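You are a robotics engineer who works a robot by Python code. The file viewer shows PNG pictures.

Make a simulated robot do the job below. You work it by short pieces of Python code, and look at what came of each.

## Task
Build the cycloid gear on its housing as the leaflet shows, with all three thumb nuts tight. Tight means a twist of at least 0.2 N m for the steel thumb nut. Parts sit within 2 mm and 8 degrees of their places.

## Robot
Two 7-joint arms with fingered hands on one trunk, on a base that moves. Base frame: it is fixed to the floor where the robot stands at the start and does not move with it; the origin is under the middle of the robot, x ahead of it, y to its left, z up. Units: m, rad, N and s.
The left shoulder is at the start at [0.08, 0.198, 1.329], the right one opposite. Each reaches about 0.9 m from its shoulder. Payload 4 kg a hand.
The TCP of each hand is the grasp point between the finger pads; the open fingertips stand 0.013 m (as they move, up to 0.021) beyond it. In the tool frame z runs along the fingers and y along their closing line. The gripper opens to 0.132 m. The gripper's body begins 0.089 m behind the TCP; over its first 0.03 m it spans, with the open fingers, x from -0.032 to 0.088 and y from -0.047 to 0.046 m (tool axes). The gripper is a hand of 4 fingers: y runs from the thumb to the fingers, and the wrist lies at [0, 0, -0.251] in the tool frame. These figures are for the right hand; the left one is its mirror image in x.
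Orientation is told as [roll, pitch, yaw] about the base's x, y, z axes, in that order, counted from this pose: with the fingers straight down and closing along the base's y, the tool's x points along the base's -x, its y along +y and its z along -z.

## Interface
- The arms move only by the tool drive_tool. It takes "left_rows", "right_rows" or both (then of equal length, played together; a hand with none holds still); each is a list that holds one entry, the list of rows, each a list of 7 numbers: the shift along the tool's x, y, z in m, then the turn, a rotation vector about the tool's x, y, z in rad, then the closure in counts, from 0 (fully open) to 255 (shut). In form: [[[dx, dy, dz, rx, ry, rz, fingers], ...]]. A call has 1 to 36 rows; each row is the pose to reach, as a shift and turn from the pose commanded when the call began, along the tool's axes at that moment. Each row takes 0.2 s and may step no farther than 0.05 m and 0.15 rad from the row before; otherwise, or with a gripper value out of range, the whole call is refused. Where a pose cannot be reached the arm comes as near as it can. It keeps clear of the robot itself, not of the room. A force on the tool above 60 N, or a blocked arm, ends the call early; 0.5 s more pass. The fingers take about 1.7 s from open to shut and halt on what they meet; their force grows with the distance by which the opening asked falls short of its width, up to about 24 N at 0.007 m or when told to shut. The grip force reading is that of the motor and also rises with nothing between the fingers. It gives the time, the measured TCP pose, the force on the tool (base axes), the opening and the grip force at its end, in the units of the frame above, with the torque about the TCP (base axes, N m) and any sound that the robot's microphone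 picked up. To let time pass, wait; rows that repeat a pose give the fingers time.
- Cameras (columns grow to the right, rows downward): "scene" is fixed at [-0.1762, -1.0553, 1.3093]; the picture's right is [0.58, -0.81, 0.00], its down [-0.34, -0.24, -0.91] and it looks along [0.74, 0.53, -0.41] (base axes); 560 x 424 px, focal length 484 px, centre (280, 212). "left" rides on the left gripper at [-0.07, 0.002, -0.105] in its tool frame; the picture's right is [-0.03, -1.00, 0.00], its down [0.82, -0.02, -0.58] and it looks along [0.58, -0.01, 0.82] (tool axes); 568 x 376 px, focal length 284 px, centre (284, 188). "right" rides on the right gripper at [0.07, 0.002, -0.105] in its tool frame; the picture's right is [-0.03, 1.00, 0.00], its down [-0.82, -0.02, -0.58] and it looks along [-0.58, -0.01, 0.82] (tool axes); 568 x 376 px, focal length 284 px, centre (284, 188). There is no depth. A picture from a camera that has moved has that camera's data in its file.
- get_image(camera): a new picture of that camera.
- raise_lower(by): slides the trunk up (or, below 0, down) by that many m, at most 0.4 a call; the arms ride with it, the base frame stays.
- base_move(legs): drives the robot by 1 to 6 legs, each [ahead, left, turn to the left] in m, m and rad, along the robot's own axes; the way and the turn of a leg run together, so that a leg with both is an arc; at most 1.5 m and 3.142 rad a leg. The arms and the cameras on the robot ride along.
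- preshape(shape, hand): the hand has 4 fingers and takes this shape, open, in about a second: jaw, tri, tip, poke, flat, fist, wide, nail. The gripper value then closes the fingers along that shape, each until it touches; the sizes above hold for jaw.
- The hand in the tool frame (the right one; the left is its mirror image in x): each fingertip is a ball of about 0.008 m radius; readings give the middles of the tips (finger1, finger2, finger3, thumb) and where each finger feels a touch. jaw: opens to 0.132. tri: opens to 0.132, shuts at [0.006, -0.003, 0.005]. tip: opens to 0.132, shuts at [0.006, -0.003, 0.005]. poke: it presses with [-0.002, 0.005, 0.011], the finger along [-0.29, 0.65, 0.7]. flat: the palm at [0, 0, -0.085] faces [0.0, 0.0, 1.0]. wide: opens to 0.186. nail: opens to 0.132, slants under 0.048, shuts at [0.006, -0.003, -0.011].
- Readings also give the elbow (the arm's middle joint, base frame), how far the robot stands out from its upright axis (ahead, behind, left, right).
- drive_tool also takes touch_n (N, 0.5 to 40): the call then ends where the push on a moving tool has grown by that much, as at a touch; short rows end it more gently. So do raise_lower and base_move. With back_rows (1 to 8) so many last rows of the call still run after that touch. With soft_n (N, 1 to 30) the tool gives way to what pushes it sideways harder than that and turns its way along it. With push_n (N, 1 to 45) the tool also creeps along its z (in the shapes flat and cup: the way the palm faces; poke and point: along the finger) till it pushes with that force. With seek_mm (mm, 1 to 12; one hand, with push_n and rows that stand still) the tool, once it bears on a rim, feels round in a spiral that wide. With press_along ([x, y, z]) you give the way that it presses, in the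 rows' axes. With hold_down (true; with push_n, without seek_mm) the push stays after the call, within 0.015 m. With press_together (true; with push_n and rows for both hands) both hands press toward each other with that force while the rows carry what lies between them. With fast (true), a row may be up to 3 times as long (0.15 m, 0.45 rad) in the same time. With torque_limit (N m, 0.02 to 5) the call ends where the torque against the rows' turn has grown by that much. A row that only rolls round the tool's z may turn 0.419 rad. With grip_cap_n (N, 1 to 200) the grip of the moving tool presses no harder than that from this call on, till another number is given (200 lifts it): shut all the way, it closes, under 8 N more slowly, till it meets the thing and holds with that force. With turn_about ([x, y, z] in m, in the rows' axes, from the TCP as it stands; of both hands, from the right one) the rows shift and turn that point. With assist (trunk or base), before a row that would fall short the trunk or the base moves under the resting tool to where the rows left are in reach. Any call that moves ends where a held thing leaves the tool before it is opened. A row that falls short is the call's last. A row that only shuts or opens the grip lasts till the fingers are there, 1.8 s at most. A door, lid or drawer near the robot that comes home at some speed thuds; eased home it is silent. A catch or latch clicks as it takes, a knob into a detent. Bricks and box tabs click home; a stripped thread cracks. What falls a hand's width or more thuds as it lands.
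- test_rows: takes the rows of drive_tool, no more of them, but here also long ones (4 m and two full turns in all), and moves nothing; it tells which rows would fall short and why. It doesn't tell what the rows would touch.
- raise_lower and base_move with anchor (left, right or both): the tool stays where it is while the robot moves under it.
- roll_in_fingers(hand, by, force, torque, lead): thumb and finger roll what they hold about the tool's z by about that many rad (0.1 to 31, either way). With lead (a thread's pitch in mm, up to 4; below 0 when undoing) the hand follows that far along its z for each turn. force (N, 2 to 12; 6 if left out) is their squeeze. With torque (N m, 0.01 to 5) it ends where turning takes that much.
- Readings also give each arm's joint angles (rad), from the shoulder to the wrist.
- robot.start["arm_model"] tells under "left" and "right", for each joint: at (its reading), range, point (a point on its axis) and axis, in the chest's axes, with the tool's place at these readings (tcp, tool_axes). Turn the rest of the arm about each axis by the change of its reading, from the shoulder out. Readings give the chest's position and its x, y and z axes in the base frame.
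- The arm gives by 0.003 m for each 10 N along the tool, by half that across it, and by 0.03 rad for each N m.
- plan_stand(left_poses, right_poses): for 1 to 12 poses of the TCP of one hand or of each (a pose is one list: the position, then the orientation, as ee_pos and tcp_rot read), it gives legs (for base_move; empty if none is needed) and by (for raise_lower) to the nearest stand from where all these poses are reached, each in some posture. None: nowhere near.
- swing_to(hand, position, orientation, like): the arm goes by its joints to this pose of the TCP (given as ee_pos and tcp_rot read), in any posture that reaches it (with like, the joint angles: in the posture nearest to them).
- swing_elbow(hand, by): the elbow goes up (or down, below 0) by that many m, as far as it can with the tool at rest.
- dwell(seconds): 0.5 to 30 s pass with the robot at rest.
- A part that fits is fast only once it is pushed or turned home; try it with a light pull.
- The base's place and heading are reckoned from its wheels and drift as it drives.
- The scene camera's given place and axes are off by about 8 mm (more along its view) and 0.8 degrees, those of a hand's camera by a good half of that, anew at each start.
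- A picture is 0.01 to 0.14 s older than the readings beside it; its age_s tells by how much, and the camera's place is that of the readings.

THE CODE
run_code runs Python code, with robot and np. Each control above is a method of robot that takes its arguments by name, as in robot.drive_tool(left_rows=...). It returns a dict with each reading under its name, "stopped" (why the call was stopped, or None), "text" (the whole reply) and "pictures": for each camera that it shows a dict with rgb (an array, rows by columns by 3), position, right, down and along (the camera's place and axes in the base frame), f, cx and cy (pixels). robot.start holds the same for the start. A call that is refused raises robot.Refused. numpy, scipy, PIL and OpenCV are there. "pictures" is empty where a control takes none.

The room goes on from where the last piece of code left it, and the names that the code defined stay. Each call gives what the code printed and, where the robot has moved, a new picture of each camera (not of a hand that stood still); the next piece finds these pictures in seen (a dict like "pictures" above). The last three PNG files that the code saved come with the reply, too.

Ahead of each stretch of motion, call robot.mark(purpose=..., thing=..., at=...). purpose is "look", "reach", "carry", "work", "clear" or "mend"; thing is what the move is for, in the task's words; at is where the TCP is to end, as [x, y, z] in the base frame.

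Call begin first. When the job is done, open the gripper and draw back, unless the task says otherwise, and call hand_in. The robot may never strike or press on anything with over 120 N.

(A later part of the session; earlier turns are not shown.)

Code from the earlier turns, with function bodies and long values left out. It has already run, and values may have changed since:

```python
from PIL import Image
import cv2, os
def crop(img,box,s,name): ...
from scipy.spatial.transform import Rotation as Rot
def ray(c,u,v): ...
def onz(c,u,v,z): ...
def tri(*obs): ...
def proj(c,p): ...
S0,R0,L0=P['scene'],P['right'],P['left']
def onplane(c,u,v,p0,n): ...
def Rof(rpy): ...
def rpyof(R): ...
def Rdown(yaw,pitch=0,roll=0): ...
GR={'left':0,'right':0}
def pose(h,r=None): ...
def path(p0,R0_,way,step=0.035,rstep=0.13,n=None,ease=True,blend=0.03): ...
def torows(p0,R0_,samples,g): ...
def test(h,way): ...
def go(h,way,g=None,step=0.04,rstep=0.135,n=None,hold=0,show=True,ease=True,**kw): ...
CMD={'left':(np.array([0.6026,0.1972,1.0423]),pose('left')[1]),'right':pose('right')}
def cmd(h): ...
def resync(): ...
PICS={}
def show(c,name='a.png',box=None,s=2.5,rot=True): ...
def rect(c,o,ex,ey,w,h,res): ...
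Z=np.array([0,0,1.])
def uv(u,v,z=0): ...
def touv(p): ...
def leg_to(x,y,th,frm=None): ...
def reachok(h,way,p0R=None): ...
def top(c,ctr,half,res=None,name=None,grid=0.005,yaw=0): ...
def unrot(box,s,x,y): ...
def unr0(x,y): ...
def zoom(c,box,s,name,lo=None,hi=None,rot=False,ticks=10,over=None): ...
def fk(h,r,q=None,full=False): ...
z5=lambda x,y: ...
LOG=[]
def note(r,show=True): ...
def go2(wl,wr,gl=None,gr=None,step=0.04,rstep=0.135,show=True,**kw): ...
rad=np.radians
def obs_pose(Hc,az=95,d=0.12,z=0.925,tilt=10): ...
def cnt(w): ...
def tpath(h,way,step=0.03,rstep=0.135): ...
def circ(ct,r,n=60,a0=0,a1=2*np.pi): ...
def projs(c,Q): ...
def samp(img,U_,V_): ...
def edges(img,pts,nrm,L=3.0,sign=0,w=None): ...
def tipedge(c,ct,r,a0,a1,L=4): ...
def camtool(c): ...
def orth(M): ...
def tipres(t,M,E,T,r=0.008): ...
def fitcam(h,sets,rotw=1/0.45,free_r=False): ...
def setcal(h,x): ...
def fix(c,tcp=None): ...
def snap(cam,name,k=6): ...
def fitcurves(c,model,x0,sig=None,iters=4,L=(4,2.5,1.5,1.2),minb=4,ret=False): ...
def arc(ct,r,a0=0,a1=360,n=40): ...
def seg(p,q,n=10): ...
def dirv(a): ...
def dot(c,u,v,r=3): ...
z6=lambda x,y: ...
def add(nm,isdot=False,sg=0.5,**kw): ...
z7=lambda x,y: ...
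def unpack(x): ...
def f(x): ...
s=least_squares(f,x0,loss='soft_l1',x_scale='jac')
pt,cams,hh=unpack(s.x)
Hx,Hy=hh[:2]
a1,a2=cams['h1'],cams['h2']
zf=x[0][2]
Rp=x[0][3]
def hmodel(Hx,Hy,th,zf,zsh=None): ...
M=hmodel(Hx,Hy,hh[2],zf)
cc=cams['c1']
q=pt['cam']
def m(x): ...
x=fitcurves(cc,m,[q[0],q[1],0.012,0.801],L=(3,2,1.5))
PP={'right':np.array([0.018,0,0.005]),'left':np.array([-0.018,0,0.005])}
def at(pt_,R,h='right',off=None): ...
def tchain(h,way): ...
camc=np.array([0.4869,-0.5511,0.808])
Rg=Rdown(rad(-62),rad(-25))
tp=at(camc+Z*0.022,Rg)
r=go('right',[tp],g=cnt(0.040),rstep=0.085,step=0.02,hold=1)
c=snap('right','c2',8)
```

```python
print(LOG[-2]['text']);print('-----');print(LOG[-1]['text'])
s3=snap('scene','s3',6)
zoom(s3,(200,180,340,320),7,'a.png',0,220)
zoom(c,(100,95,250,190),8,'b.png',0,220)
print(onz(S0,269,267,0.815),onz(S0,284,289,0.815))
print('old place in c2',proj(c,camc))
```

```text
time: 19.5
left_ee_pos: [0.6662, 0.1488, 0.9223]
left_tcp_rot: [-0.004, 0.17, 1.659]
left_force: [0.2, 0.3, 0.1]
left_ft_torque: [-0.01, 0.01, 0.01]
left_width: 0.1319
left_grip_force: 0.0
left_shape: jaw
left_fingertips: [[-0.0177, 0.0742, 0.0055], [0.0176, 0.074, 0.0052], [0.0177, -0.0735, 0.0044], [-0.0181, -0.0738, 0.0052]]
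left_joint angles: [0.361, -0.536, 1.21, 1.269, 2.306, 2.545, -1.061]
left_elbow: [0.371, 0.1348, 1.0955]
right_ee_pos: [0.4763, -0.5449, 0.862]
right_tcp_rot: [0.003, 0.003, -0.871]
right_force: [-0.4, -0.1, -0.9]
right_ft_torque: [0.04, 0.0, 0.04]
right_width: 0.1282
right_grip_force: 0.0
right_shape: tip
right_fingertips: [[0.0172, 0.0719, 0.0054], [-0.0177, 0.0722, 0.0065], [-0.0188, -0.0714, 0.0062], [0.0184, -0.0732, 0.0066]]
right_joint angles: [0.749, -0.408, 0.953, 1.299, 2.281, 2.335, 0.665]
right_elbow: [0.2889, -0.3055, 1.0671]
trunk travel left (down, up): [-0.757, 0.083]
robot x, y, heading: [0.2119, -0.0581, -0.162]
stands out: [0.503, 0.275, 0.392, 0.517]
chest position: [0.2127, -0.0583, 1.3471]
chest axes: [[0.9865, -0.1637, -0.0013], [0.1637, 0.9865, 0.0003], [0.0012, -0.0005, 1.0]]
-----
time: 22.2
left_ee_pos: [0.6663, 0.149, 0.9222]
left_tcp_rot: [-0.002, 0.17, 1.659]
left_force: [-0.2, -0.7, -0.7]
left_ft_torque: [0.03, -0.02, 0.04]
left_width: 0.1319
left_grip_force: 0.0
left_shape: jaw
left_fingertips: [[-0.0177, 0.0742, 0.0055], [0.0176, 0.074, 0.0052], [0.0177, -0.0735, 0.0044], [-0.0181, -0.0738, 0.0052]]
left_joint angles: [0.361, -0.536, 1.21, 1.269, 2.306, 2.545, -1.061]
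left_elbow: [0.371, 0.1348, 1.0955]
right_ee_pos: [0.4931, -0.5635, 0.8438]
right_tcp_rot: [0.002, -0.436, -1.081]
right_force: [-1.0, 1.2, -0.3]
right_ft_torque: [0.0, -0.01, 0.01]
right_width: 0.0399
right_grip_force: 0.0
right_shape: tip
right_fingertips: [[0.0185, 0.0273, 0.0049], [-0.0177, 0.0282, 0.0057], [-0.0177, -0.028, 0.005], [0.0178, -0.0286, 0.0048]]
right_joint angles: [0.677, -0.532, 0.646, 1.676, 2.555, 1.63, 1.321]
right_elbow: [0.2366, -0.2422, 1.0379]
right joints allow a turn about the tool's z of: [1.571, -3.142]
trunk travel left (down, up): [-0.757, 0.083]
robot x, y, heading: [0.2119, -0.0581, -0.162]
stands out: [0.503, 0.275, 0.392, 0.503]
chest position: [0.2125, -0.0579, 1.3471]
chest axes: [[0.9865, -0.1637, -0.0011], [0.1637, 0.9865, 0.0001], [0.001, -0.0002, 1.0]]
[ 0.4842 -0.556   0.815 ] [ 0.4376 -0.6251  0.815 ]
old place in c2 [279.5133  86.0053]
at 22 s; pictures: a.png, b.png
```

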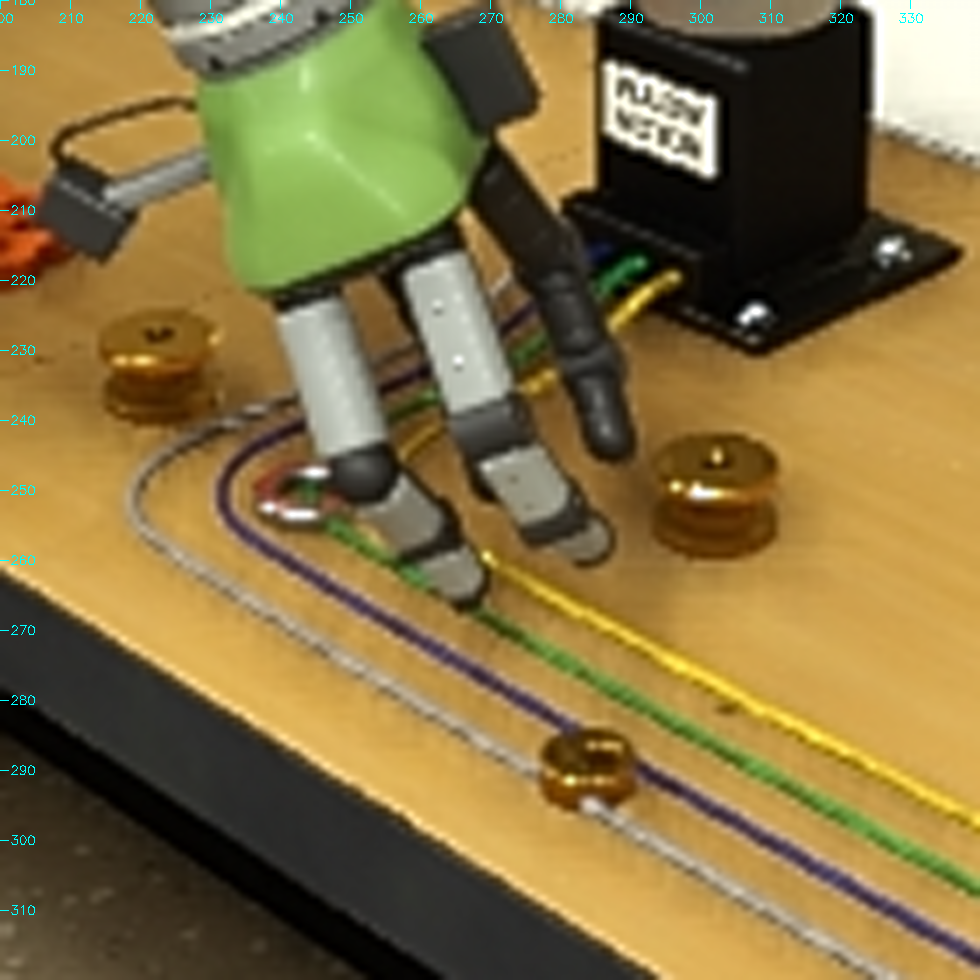

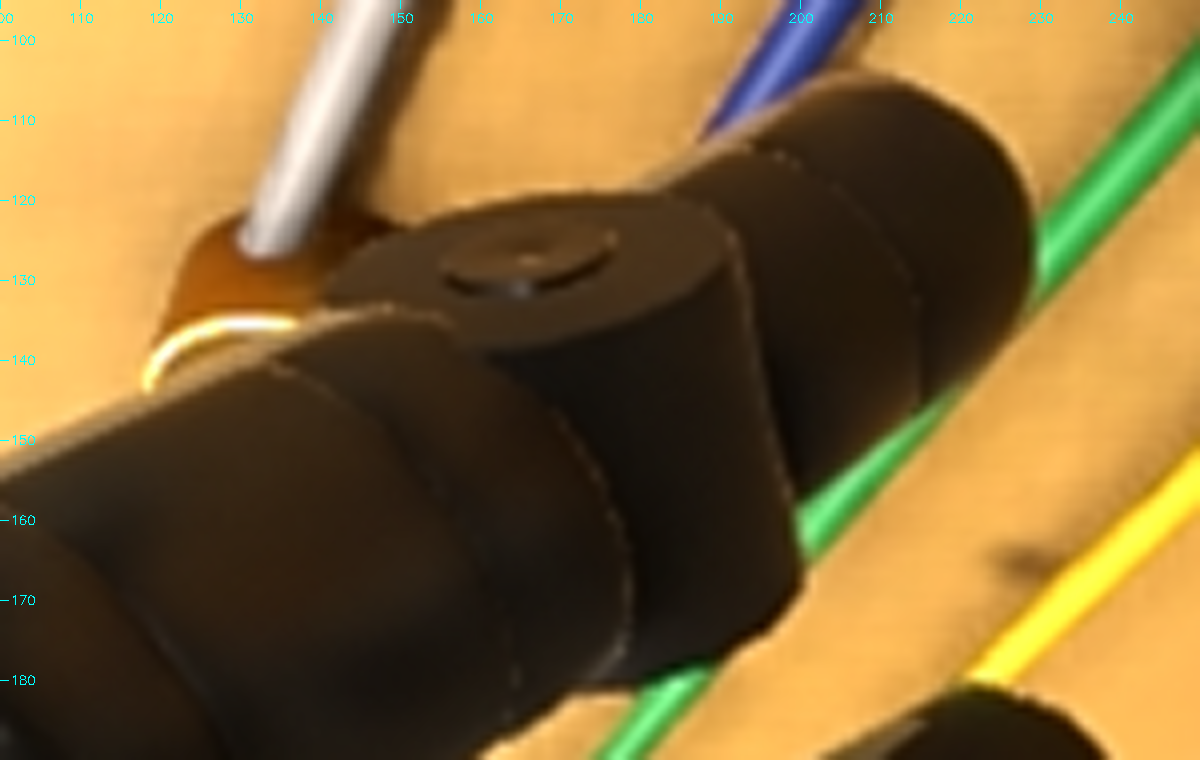

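```python
camn=camc+np.array([-0.0466,-0.069,0])
print(proj(c,camn+np.array([0,0,0.003])),projs(c,circ([camn[0],camn[1],0.80],0.0125,8)))
tp=at(camn+Z*0.024,Rg)
mid=at((camc+camn)/2+Z*0.034,Rg)
if reachok('right',[mid,tp,at(camn,Rg)]):
    robot.mark(purpose='mend',thing='brass cam',at=at(camn,Rg)[0].tolist())
    r=go('right',[mid,tp],step=0.018)
    c=snap('right','c3',8);show(c)
```

```text
[149.6902 149.9855] [[176.7059 140.7037]
 [172.3613 129.828 ]
 [156.1676 120.892 ]
 [137.8808 120.124 ]
 [129.8789 128.1243]
 [136.3772 139.1854]
 [152.0703 146.7788]
 [168.1967 147.3601]]
t 24.0 stopped None base [0.2119, -0.0581, -0.162]
  left [0.6663 0.1489 0.9222] [-0.002  0.17   1.659] F [-0.1, -0.2, 0.2] T [0.01, -0.03, 0.01] w 0.1319 g 0.1
  right [ 0.4446 -0.6333  0.8463] [ 0.004 -0.435 -1.081] F [-0.2, -0.2, 0.8] T [-0.01, 0.0, 0.02] w 0.0399 g 0.0
at 24 s; pictures: scene, right, a.png
```

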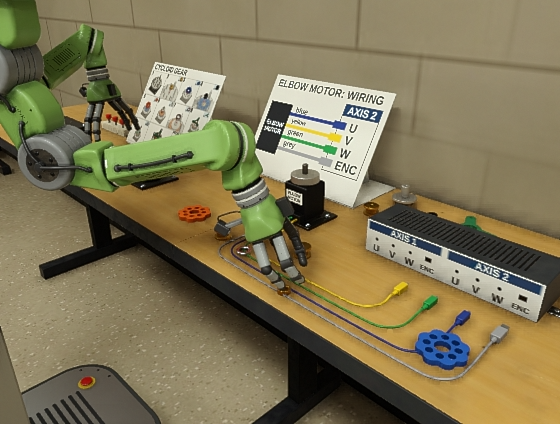

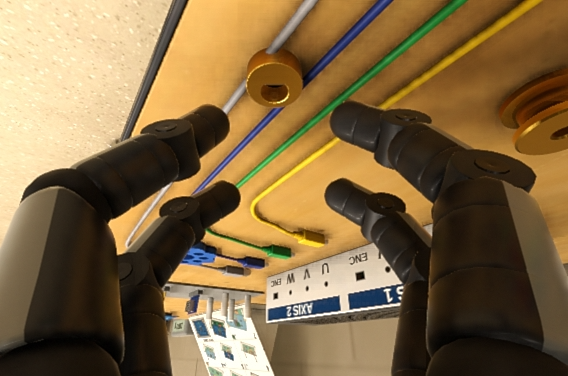

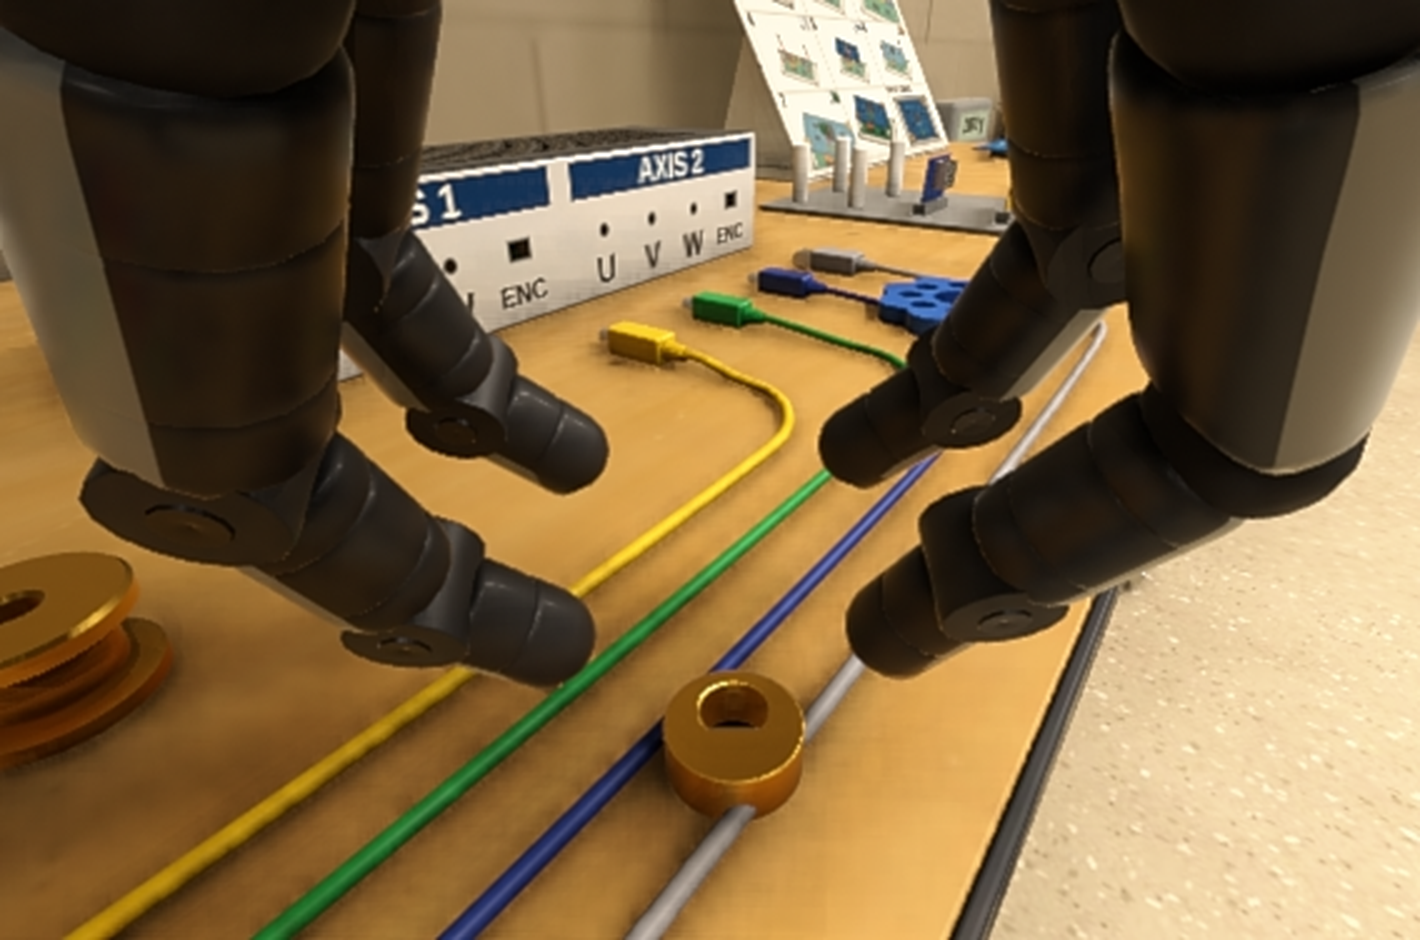

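```python
ct=onz(c,274.3,85.5,0.810);print(ct)
def cam_model(x,ecc=0.003,rb=0.0058,ro=0.0125,flat=0.0034,th=0.010,opp=False):
    ct=np.array(x[:3]);d=dirv(x[3]);n_=dirv(x[3]+90);b=ct+(d*ecc if opp else -d*ecc)
    hw=np.sqrt(rb**2-flat**2);al=np.degrees(np.arccos(flat/rb))
    return np.vstack([circ(ct,ro,60),circ(ct-Z*th,ro,60),arc(b,rb,x[3]+al,x[3]+360-al,30)[0],seg(b+d*flat-n_*hw,b+d*flat+n_*hw,12)[0]])
zoom(c,(240,40,310,115),14,'a.png',0,220,ticks=5,over=[(projs(c,cam_model([*ct,118])),(0,0,255))])
```

```text
[ 0.4381 -0.6209  0.81  ]
at 24 s; pictures: a.png
```

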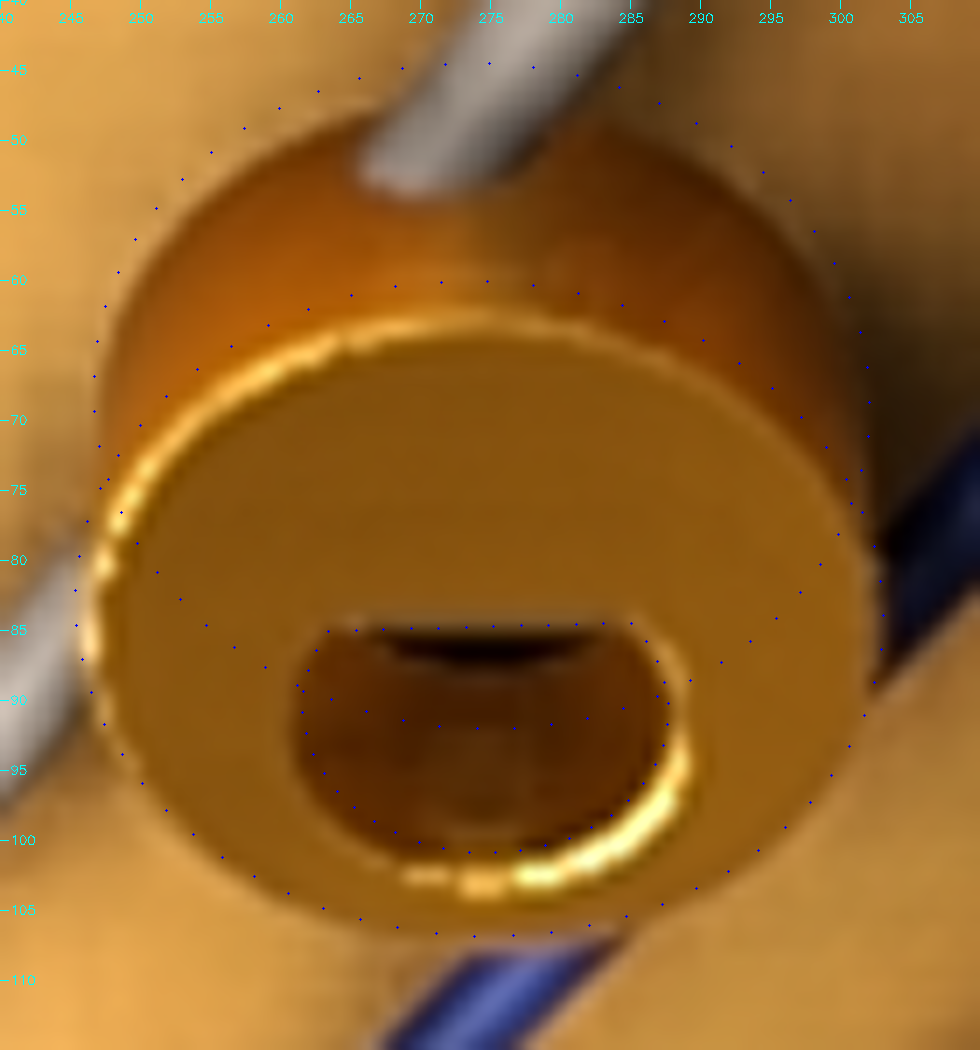

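```python
def gorows(h,samples,g=None,show=True,**kw):
    p0,R0_=cmd(h);g=GR[h] if g is None else g
    gs=list(g) if hasattr(g,'__len__') else [g]*len(samples)
    r=note(robot.drive_tool(**{h+'_rows':[torows(p0,R0_,samples,gs)]},**kw),show);GR[h]=gs[-1]
    pm,Rm=pose(h)
    ok=r['stopped'] is None and np.linalg.norm(pm-samples[-1][0])<0.005 and not any(k in kw for k in('push_n','soft_n','assist'))
    CMD[h]=samples[-1] if ok else (pm,CMD[h][1] if Rot.from_matrix(CMD[h][1].T@Rm).magnitude()<0.012 else Rm)
    if show:
        for l in r['text'].split('\n'):
            if not any(l.startswith(k) for k in ('time','left_','right_','trunk','robot x','stands','chest','left joints','right joints')): print('  >',l)
    return r
def pinch(h='right',r=None):
    p,R=pose(h,r);return p+R@PP[h]
cg=np.array([0.4383,-0.6213,0.0])
print('cmd-meas',cmd('right')[0]-pose('right')[0])
zs=[0.828,0.823,0.818,0.814,0.8115,0.810,0.809,0.808,0.807,0.806,0.805,0.804]
p_now=cmd('right')[0]+Rg@PP['right']
sm=[at(np.r_[cg[:2]+(p_now[:2]-cg[:2])*max(0,0.5-0.5*i),z],Rg) for i,z in enumerate(zs)]
robot.mark(purpose='reach',thing='brass cam',at=sm[-4][0].tolist())
r=gorows('right',sm,touch_n=2.5)
print(pinch(),r['right_fingertips'])
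c=snap('right','c4',6);show(c)
```

```text
cmd-meas [ 0.0024  0.0007 -0.0022]
t 26.0 stopped stopped in row 8 (right hand): the force on the tool changed by as much as was asked; the commanded pose now lies on the row's line, as far along as the tool got base [0.2119, -0.0581, -0.162]
  left [0.6663 0.1486 0.9223] [-0.002  0.17   1.659] F [0.6, 0.7, -0.4] T [0.0, 0.0, -0.02] w 0.1319 g 0.0
  right [ 0.4433 -0.6335  0.8224] [ 0.004 -0.435 -1.081] F [0.7, -0.3, 1.6] T [0.0, 0.03, 0.02] w 0.04 g 0.2
  > stopped in row 8 (right hand): the force on the tool changed by as much as was asked; the commanded pose now lies on the row's line, as far along as the tool got
[ 0.4366 -0.6209  0.8103] [[0.0185, 0.0273, 0.0049], [-0.0177, 0.0282, 0.0057], [-0.0177, -0.028, 0.005], [0.0178, -0.0286, 0.0048]]
at 26 s; pictures: scene, right, a.png
```

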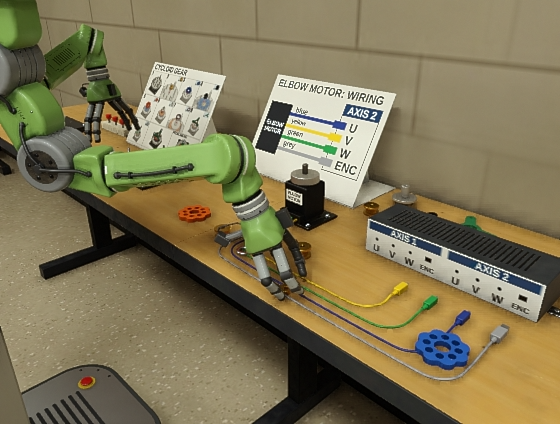

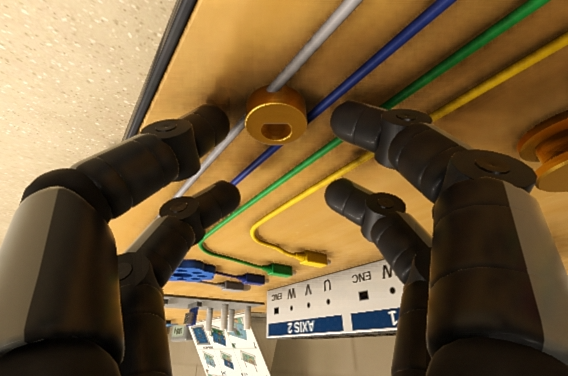

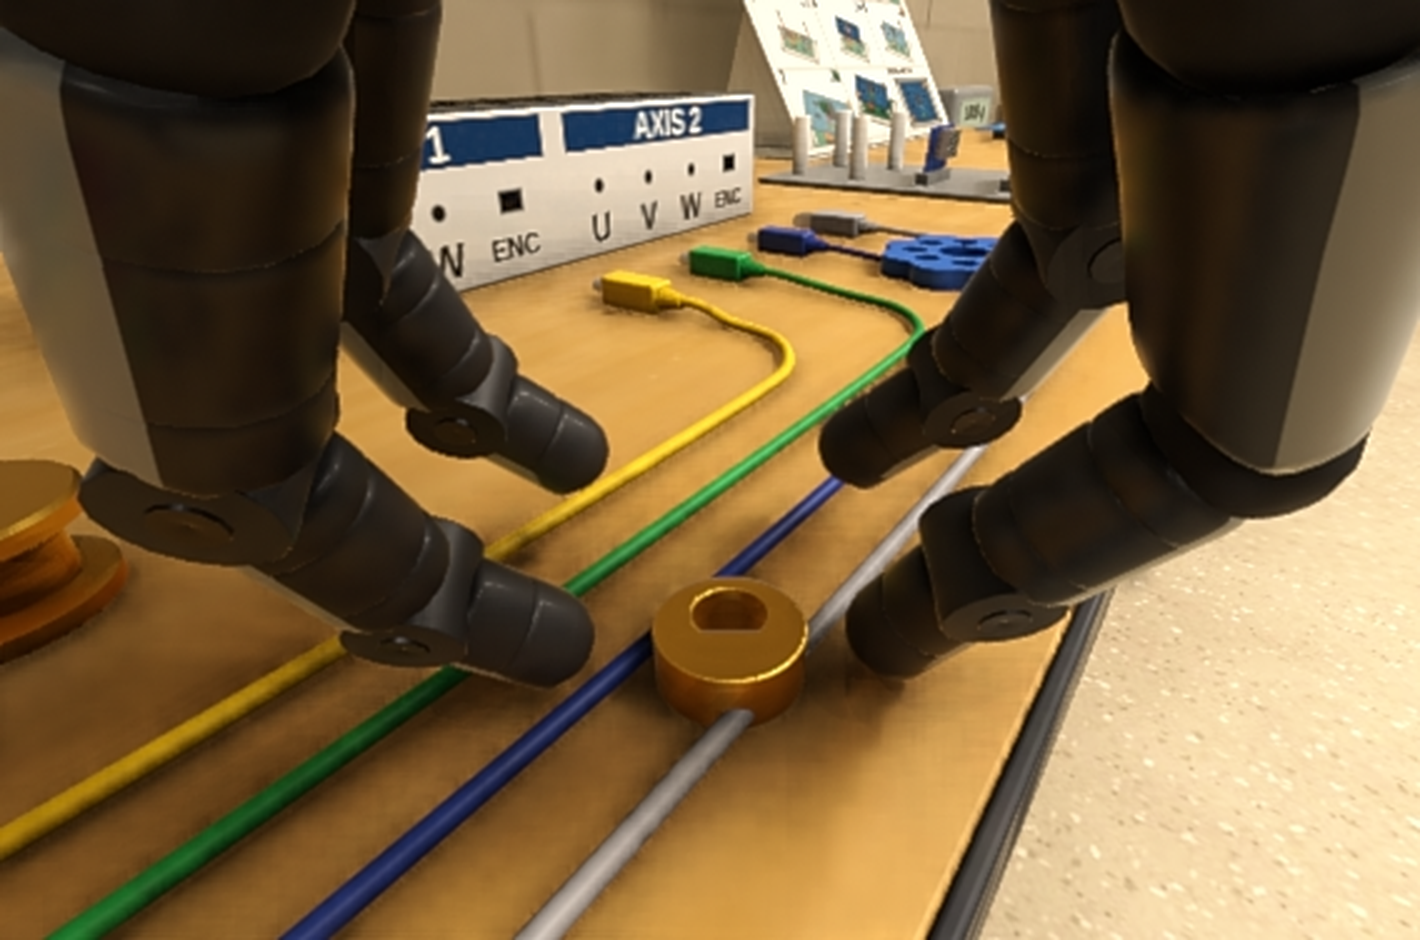

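```python
pp=cmd('right')[0]+Rg@PP['right']
# width of the top face gives the distance
for dz in (0.001,0.002,0.003):
    z=pp[2]+dz
    a,b=onz(c,245,121.5,z),onz(c,306.6,120.5,z);n0,f0=onz(c,276,102,z),onz(c,276,145.3,z)
    print(dz,'width',np.linalg.norm(a-b),'depth',np.linalg.norm(n0-f0),'centre-pinch (along cam dir, along closing)',((n0+f0)/2-pp)@dirv(118),((a+b)/2-pp)@dirv(28))
ct=onz(c,275.8,125,pp[2]+0.002)
zoom(c,(200,75,360,160),8,'a.png',0,220,ticks=5,over=[(projs(c,cam_model([*ct,118])),(0,0,255)),(projs(c,seg(pp-dirv(28)*0.03+Z*0.002,pp+dirv(28)*0.03+Z*0.002,60)[0]),(255,0,0))])
print((ct-pp)@dirv(118),(ct-pp)@dirv(28))
```

```text
0.001 width 0.023869847969215967 depth 0.02474935692365365 centre-pinch (along cam dir, along closing) 0.00027419149487724814 -0.001370237909322473
0.002 width 0.023560468727805758 depth 0.024428578287765006 centre-pinch (along cam dir, along closing) 0.0013812905332035216 -0.001312087730167893
0.003 width 0.0232510894863955 depth 0.02410779965187656 centre-pinch (along cam dir, along closing) 0.0024883895715296445 -0.0012539375510132636
0.0017910085586342714 -0.001413166872757355
at 26 s; pictures: a.png
```

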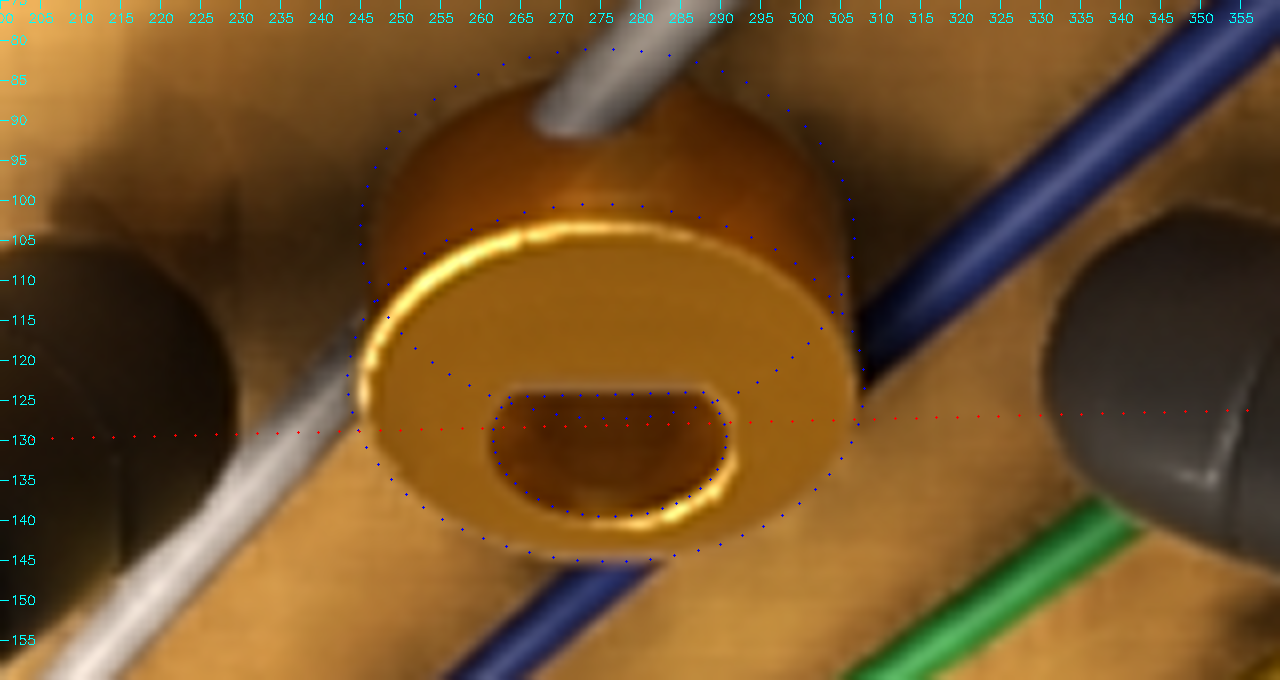

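```python
p0,_=cmd('right')
p1=p0-dirv(28)*0.0012+dirv(118)*0.0003
robot.mark(purpose='reach',thing='brass cam',at=p1.tolist())
r=gorows('right',[(p1,Rg),(p1,Rg)],g=[cnt(0.034),255],grip_cap_n=12)
print(r['right_fingertips'])
c=snap('right','c5',4)
zoom(c,(180,70,380,240),6,'a.png',0,220)
```

```text
t 27.3 stopped None base [0.2119, -0.0581, -0.162]
  left [0.6662 0.1488 0.9223] [-0.004  0.17   1.659] F [-0.3, -0.7, 0.3] T [-0.03, -0.01, 0.0] w 0.1319 g 0.1
  right [ 0.4426 -0.6336  0.8235] [ 0.004 -0.435 -1.081] F [0.0, -0.2, 0.6] T [-0.01, -0.01, -0.02] w 0.025 g 0.1
[[0.0176, 0.022, 0.005], [-0.0182, 0.0134, 0.0052], [-0.0181, -0.0126, 0.0047], [0.0177, -0.0252, 0.005]]
at 28 s; pictures: scene, right, a.png
```

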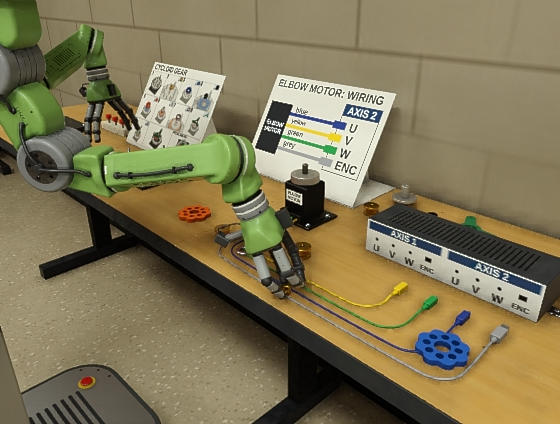

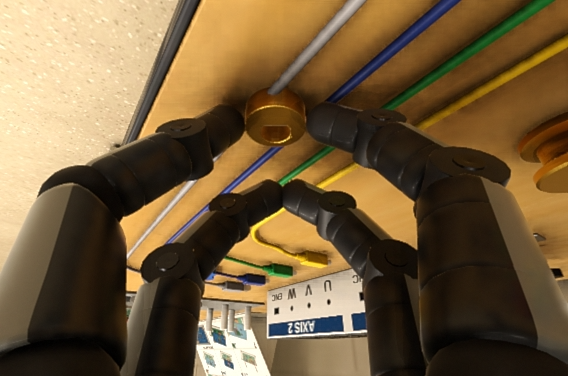

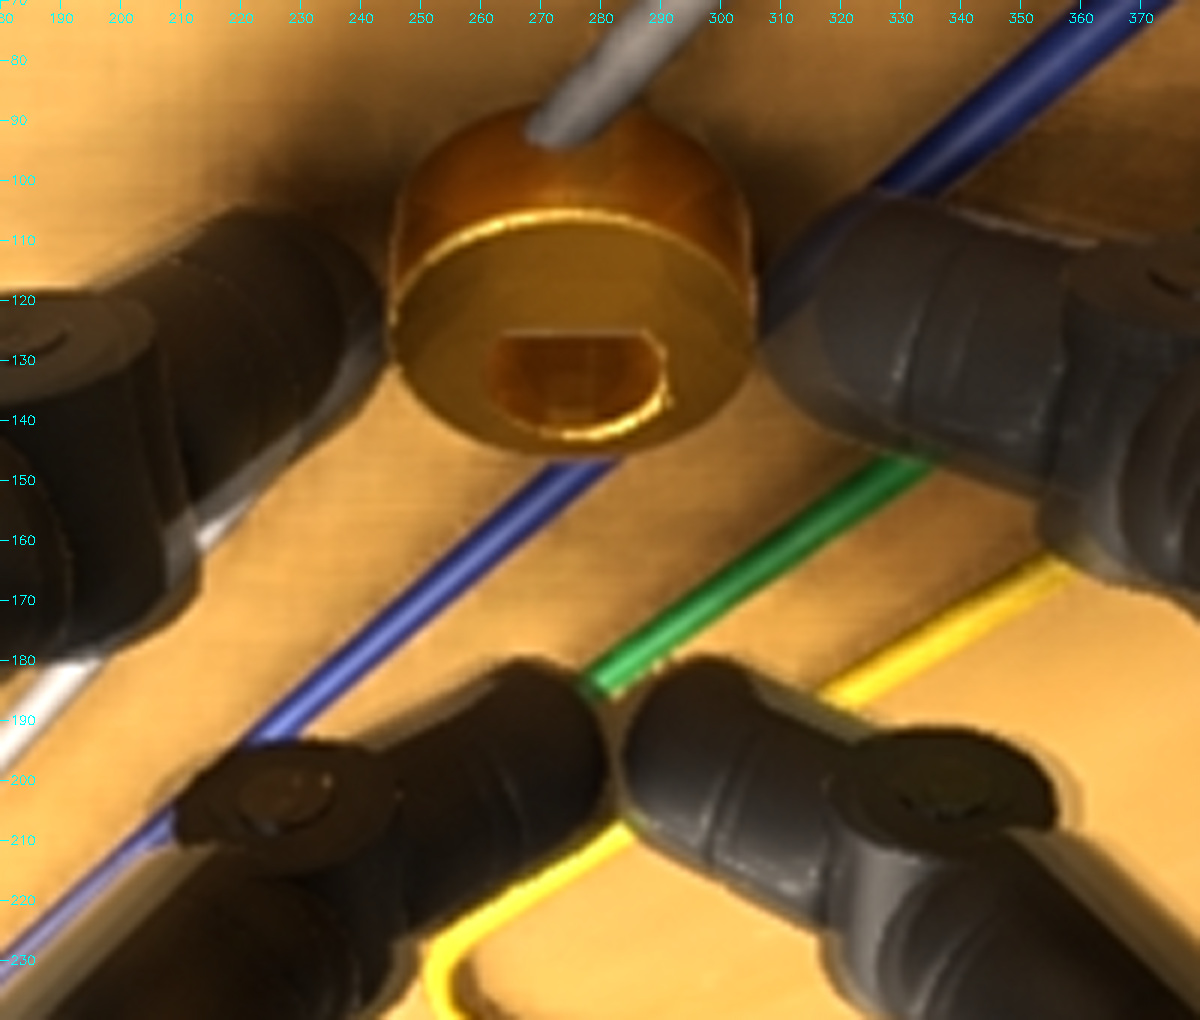

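```python
p0,_=cmd('right')
robot.mark(purpose='carry',thing='brass cam',at=at([Hx,Hy,0.865],Rdown(rad(65),rad(-25)))[0].tolist())
r=gorows('right',[(p0+Z*z,Rg) for z in (0.002,0.008,0.016,0.026,0.036)],g=255)
print(r['right_fingertips'],[k for k in r.keys() if k.startswith('right')])
c=snap('right','c6',8)
zoom(c,(180,70,380,240),6,'a.png',0,220)
```

```text
t 29.6 stopped stopped in row 5 (right hand): the held thing left the tool; the commanded pose is now the measured one base [0.2119, -0.0581, -0.162]
  left [0.6663 0.1487 0.9223] [-0.002  0.17   1.659] F [0.6, 0.4, 1.1] T [-0.01, -0.01, -0.01] w 0.1319 g 0.1
  right [ 0.4432 -0.6353  0.8542] [ 0.004 -0.435 -1.081] F [0.2, 0.7, 0.4] T [-0.03, 0.01, -0.02] w 0.0023 g 0.3
  > stopped in row 5 (right hand): the held thing left the tool; the commanded pose is now the measured one
[[0.0179, 0.0088, 0.0047], [-0.0187, 0.0066, 0.007], [-0.0182, -0.007, 0.0066], [0.0179, -0.0133, 0.0049]] ['right_ee_pos', 'right_tcp_rot', 'right_force', 'right_ft_torque', 'right_width', 'right_grip_force', 'right_shape', 'right_fingertips', 'right_joint angles', 'right_elbow', "right joints allow a turn about the tool's z of"]
at 30 s; pictures: scene, right, a.png
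```

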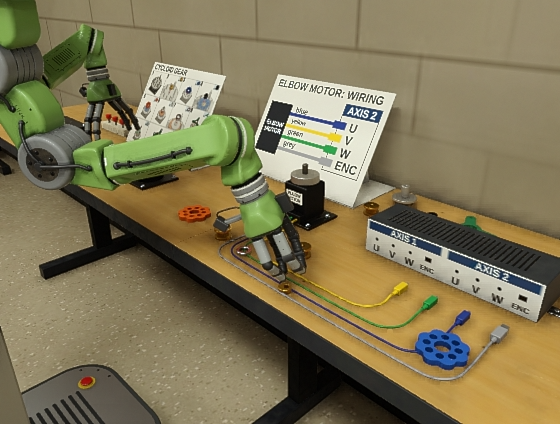

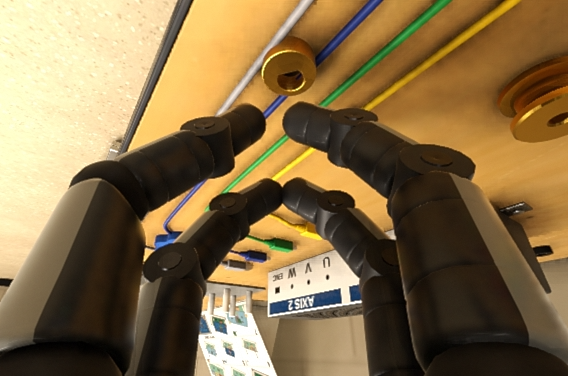

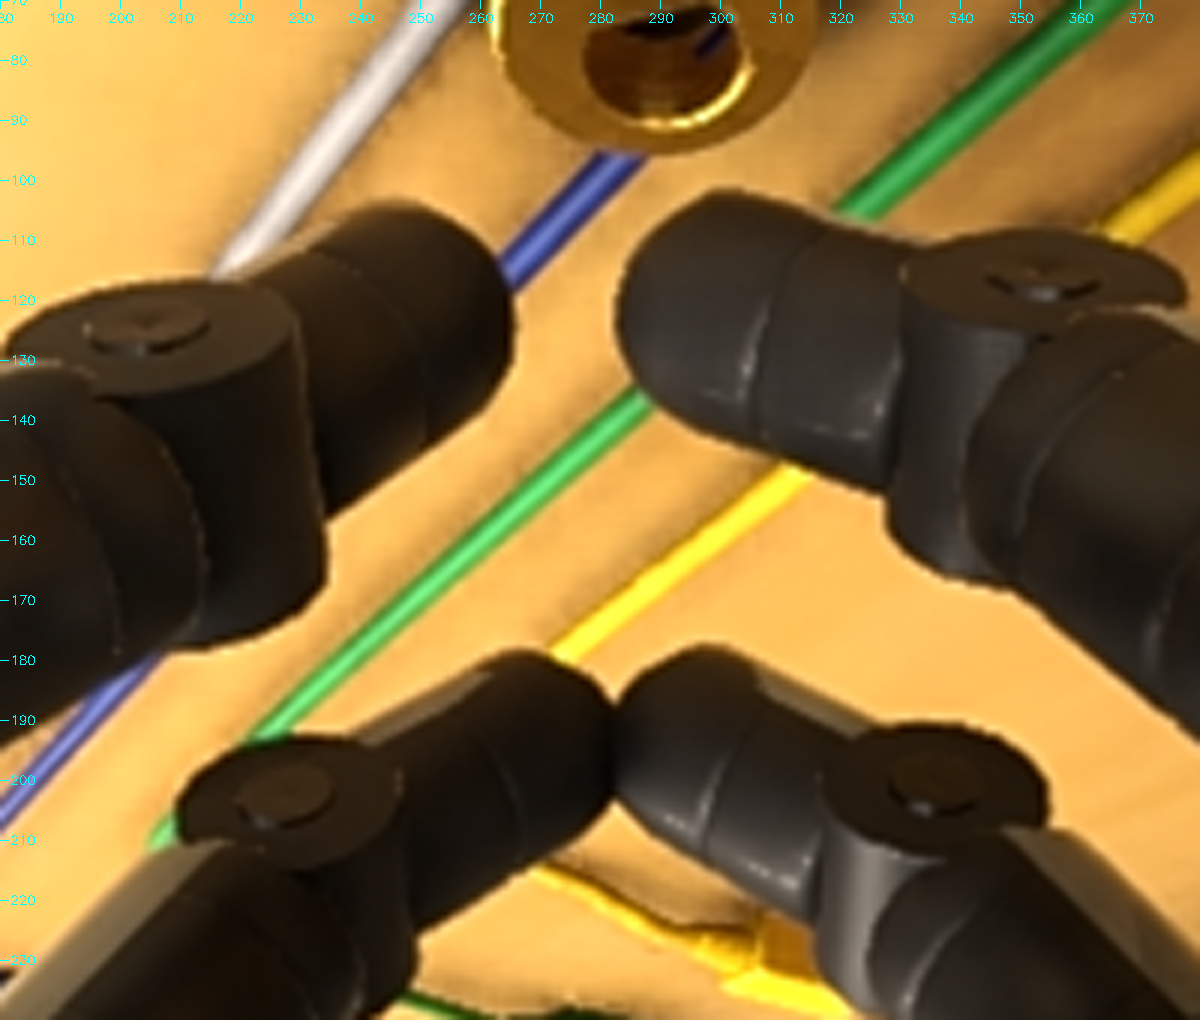

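```python
print(LOG[-2]['text'])
def tiles(lst,name,s):
    ims=[zoom(c_,b,s,None,0,hi,ticks=10) for c_,b,hi in lst]
    H=max(i.shape[0] for i in ims);ims=[np.pad(i,((0,H-i.shape[0]),(0,4),(0,0))) for i in ims]
    Image.fromarray(np.hstack(ims)).save(name)
tiles([(PICS['c1'],(190,108,240,170),170),(PICS['c1'],(200,190,250,250),170)],'a.png',14)
tiles([(PICS['c1'],(320,108,370,170),170),(PICS['c1'],(315,190,365,250),170)],'b.png',14)
tiles([(PICS['c3'],(322,92,372,154),170),(PICS['c3'],(318,170,368,230),170)],'c.png',14)
```

```text
time: 27.3
left_ee_pos: [0.6662, 0.1488, 0.9223]
left_tcp_rot: [-0.004, 0.17, 1.659]
left_force: [-0.3, -0.7, 0.3]
left_ft_torque: [-0.03, -0.01, 0.0]
left_width: 0.1319
left_grip_force: 0.1
left_shape: jaw
left_fingertips: [[-0.0177, 0.0742, 0.0055], [0.0176, 0.074, 0.0052], [0.0177, -0.0735, 0.0044], [-0.0181, -0.0738, 0.0052]]
left_joint angles: [0.361, -0.536, 1.21, 1.269, 2.307, 2.545, -1.061]
left_elbow: [0.371, 0.1348, 1.0955]
right_ee_pos: [0.4426, -0.6336, 0.8235]
right_tcp_rot: [0.004, -0.435, -1.081]
right_force: [0.0, -0.2, 0.6]
right_ft_torque: [-0.01, -0.01, -0.02]
right_width: 0.025
right_grip_force: 0.1
right_shape: tip
right_fingertips: [[0.0176, 0.022, 0.005], [-0.0182, 0.0134, 0.0052], [-0.0181, -0.0126, 0.0047], [0.0177, -0.0252, 0.005]]
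right_touch: [[0.0232, 0.0205, 0.0155], -, -, -]
right_joint angles: [0.955, -0.415, 0.604, 1.552, 2.707, 1.553, 1.073]
right_elbow: [0.2605, -0.2641, 1.0349]
right joints allow a turn about the tool's z of: [1.92, -4.014]
trunk travel left (down, up): [-0.757, 0.083]
robot x, y, heading: [0.2119, -0.0581, -0.162]
stands out: [0.503, 0.275, 0.392, 0.573]
chest position: [0.2131, -0.0584, 1.3481]
chest axes: [[0.9865, -0.1637, -0.001], [0.1637, 0.9865, 0.0002], [0.0009, -0.0004, 1.0]]
at 30 s; pictures: a.png, b.png, c.png
```

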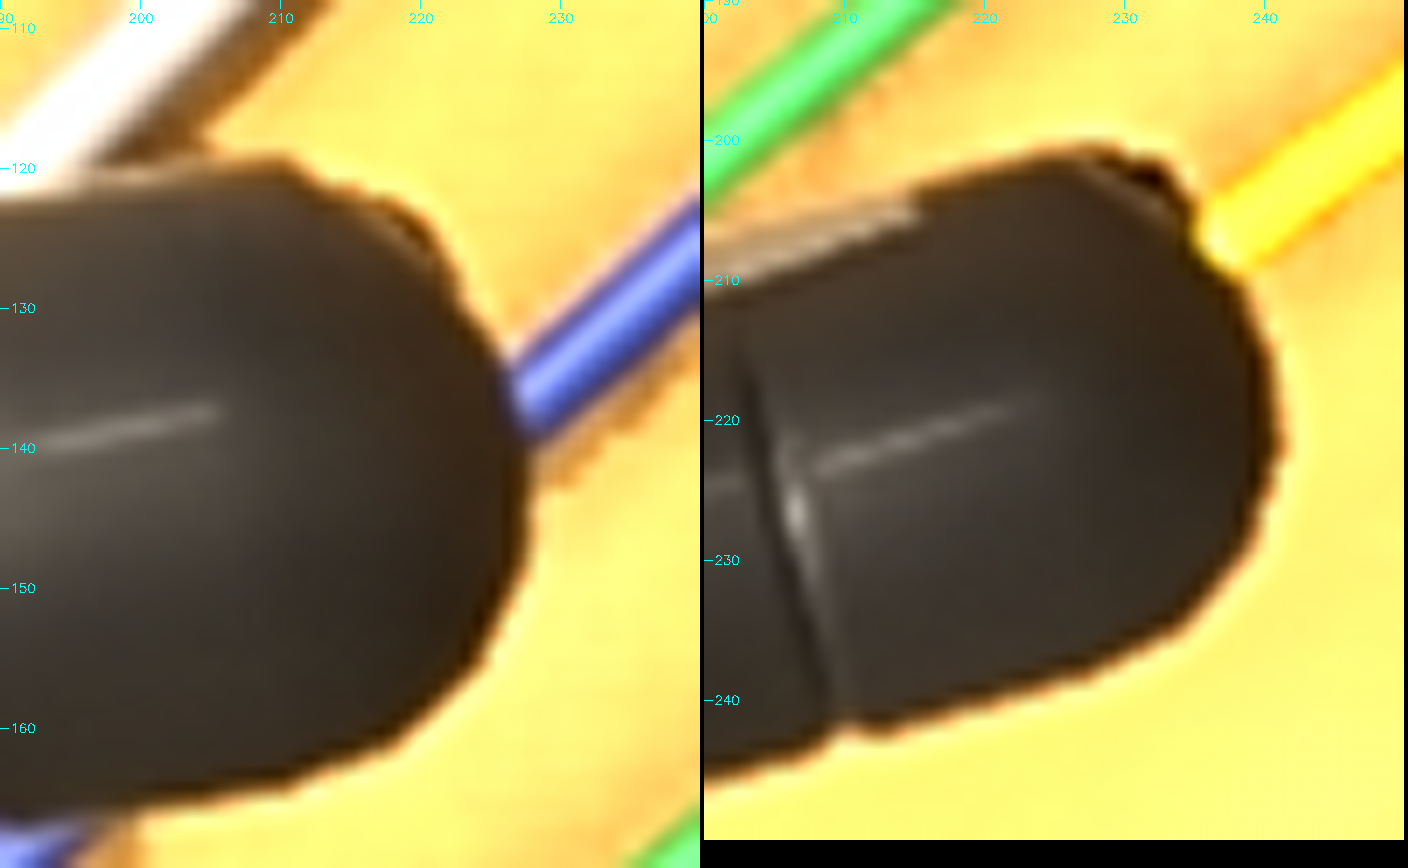

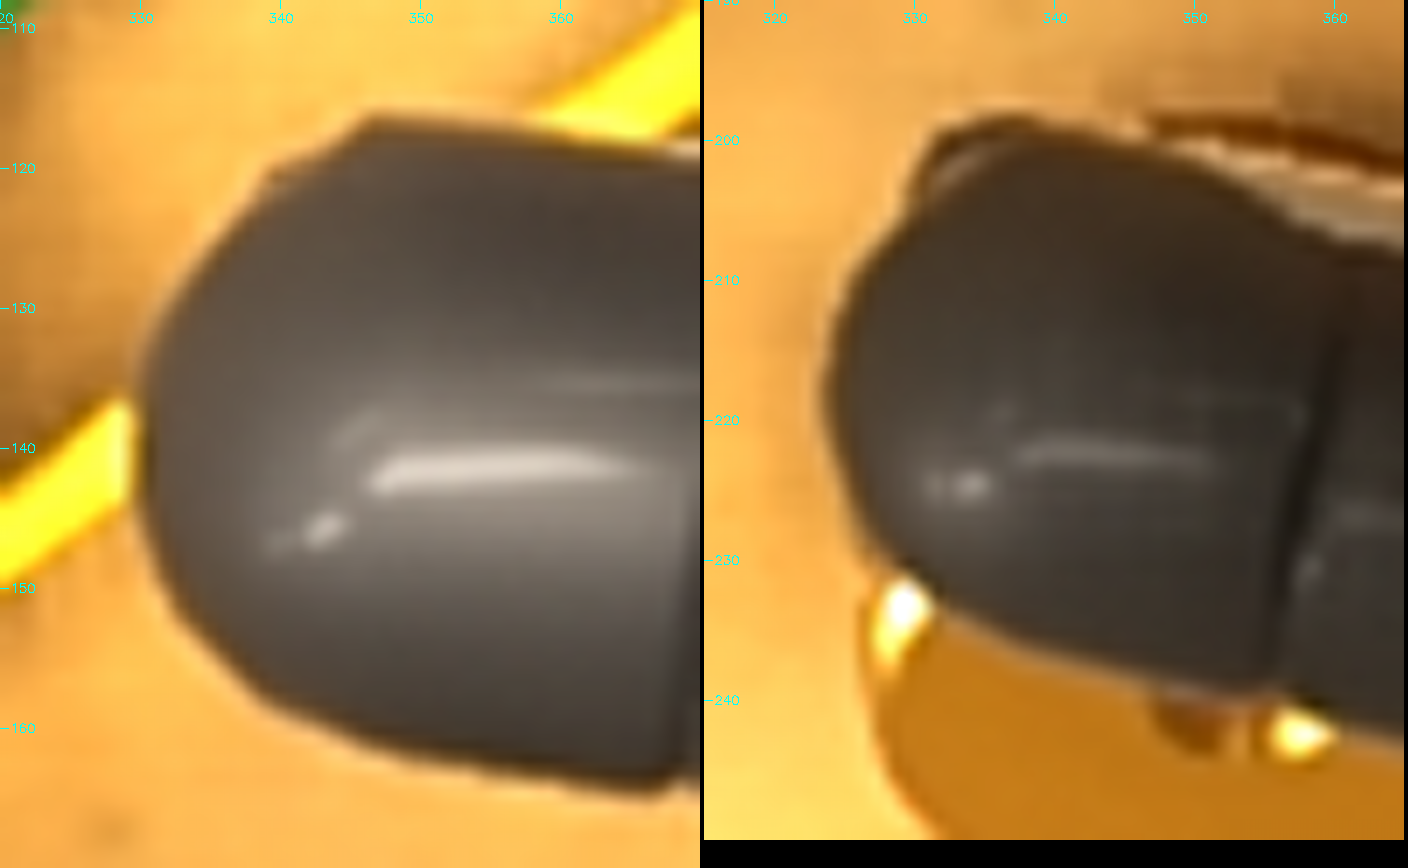

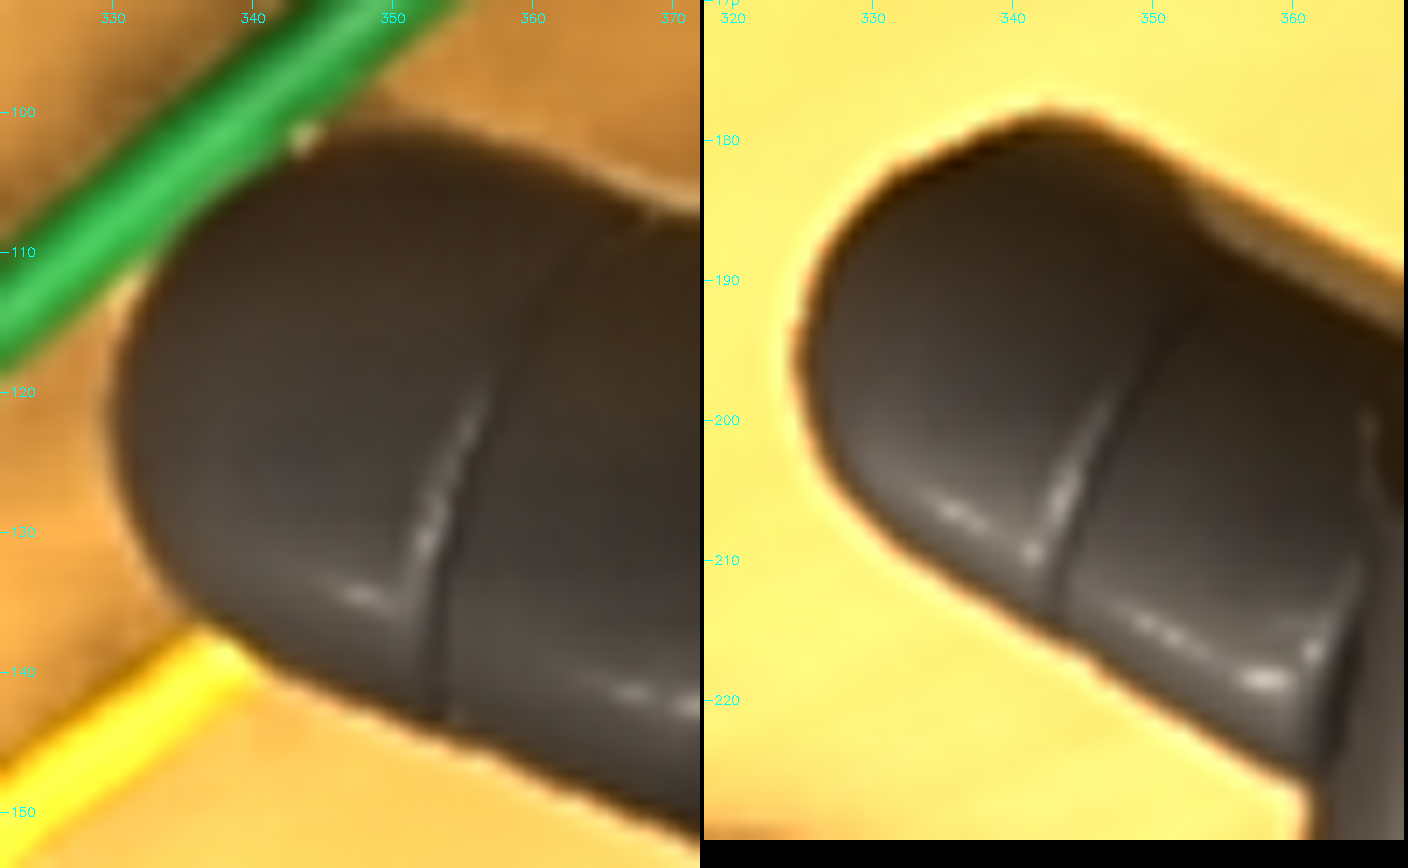

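```python
for r_ in LOG[-4:]: print(r_['time'],r_.get('right_touch'),r_['right_ee_pos'],r_['right_force'])
c4=fix(PICS['c4']);pp=PICS['c4']['cmd'][0]+Rg@PP['right'];print(pp)
zt0=pp[2]-0.012
im=top(c4,[pp[0],pp[1],zt0+0.002],0.05,grid=0.01)
for y in (0.028,-0.028,0.022,-0.0252):
    d=dirv(28)*y;res=0.1/900
    cv2.circle(im,(int((0.05-d[1])/res),int((0.05-d[0])/res)),6,(255,0,0) if abs(y)==0.028 else (255,0,255),-1)
Image.fromarray(im).save('a.png')
# triangulate bench things from c1,c2,c3 (commanded poses)
zoom(PICS['c2'],(330,130,420,210),10,'b.png',0,220)
zoom(fix(PICS['c6']),(255,30,325,100),14,'c.png',0,220,ticks=5)
```

```text
24.0 None [0.4446, -0.6333, 0.8463] [-0.2, -0.2, 0.8]
26.0 [[0.0232, 0.0276, 0.015], None, None, None] [0.4433, -0.6335, 0.8224] [0.7, -0.3, 1.6]
27.3 [[0.0232, 0.0205, 0.0155], None, None, None] [0.4426, -0.6336, 0.8235] [0.0, -0.2, 0.6]
29.6 None [0.4432, -0.6353, 0.8542] [0.2, 0.7, 0.4]
[ 0.4366 -0.621   0.8103]
at 30 s; pictures: a.png, b.png, c.png
```

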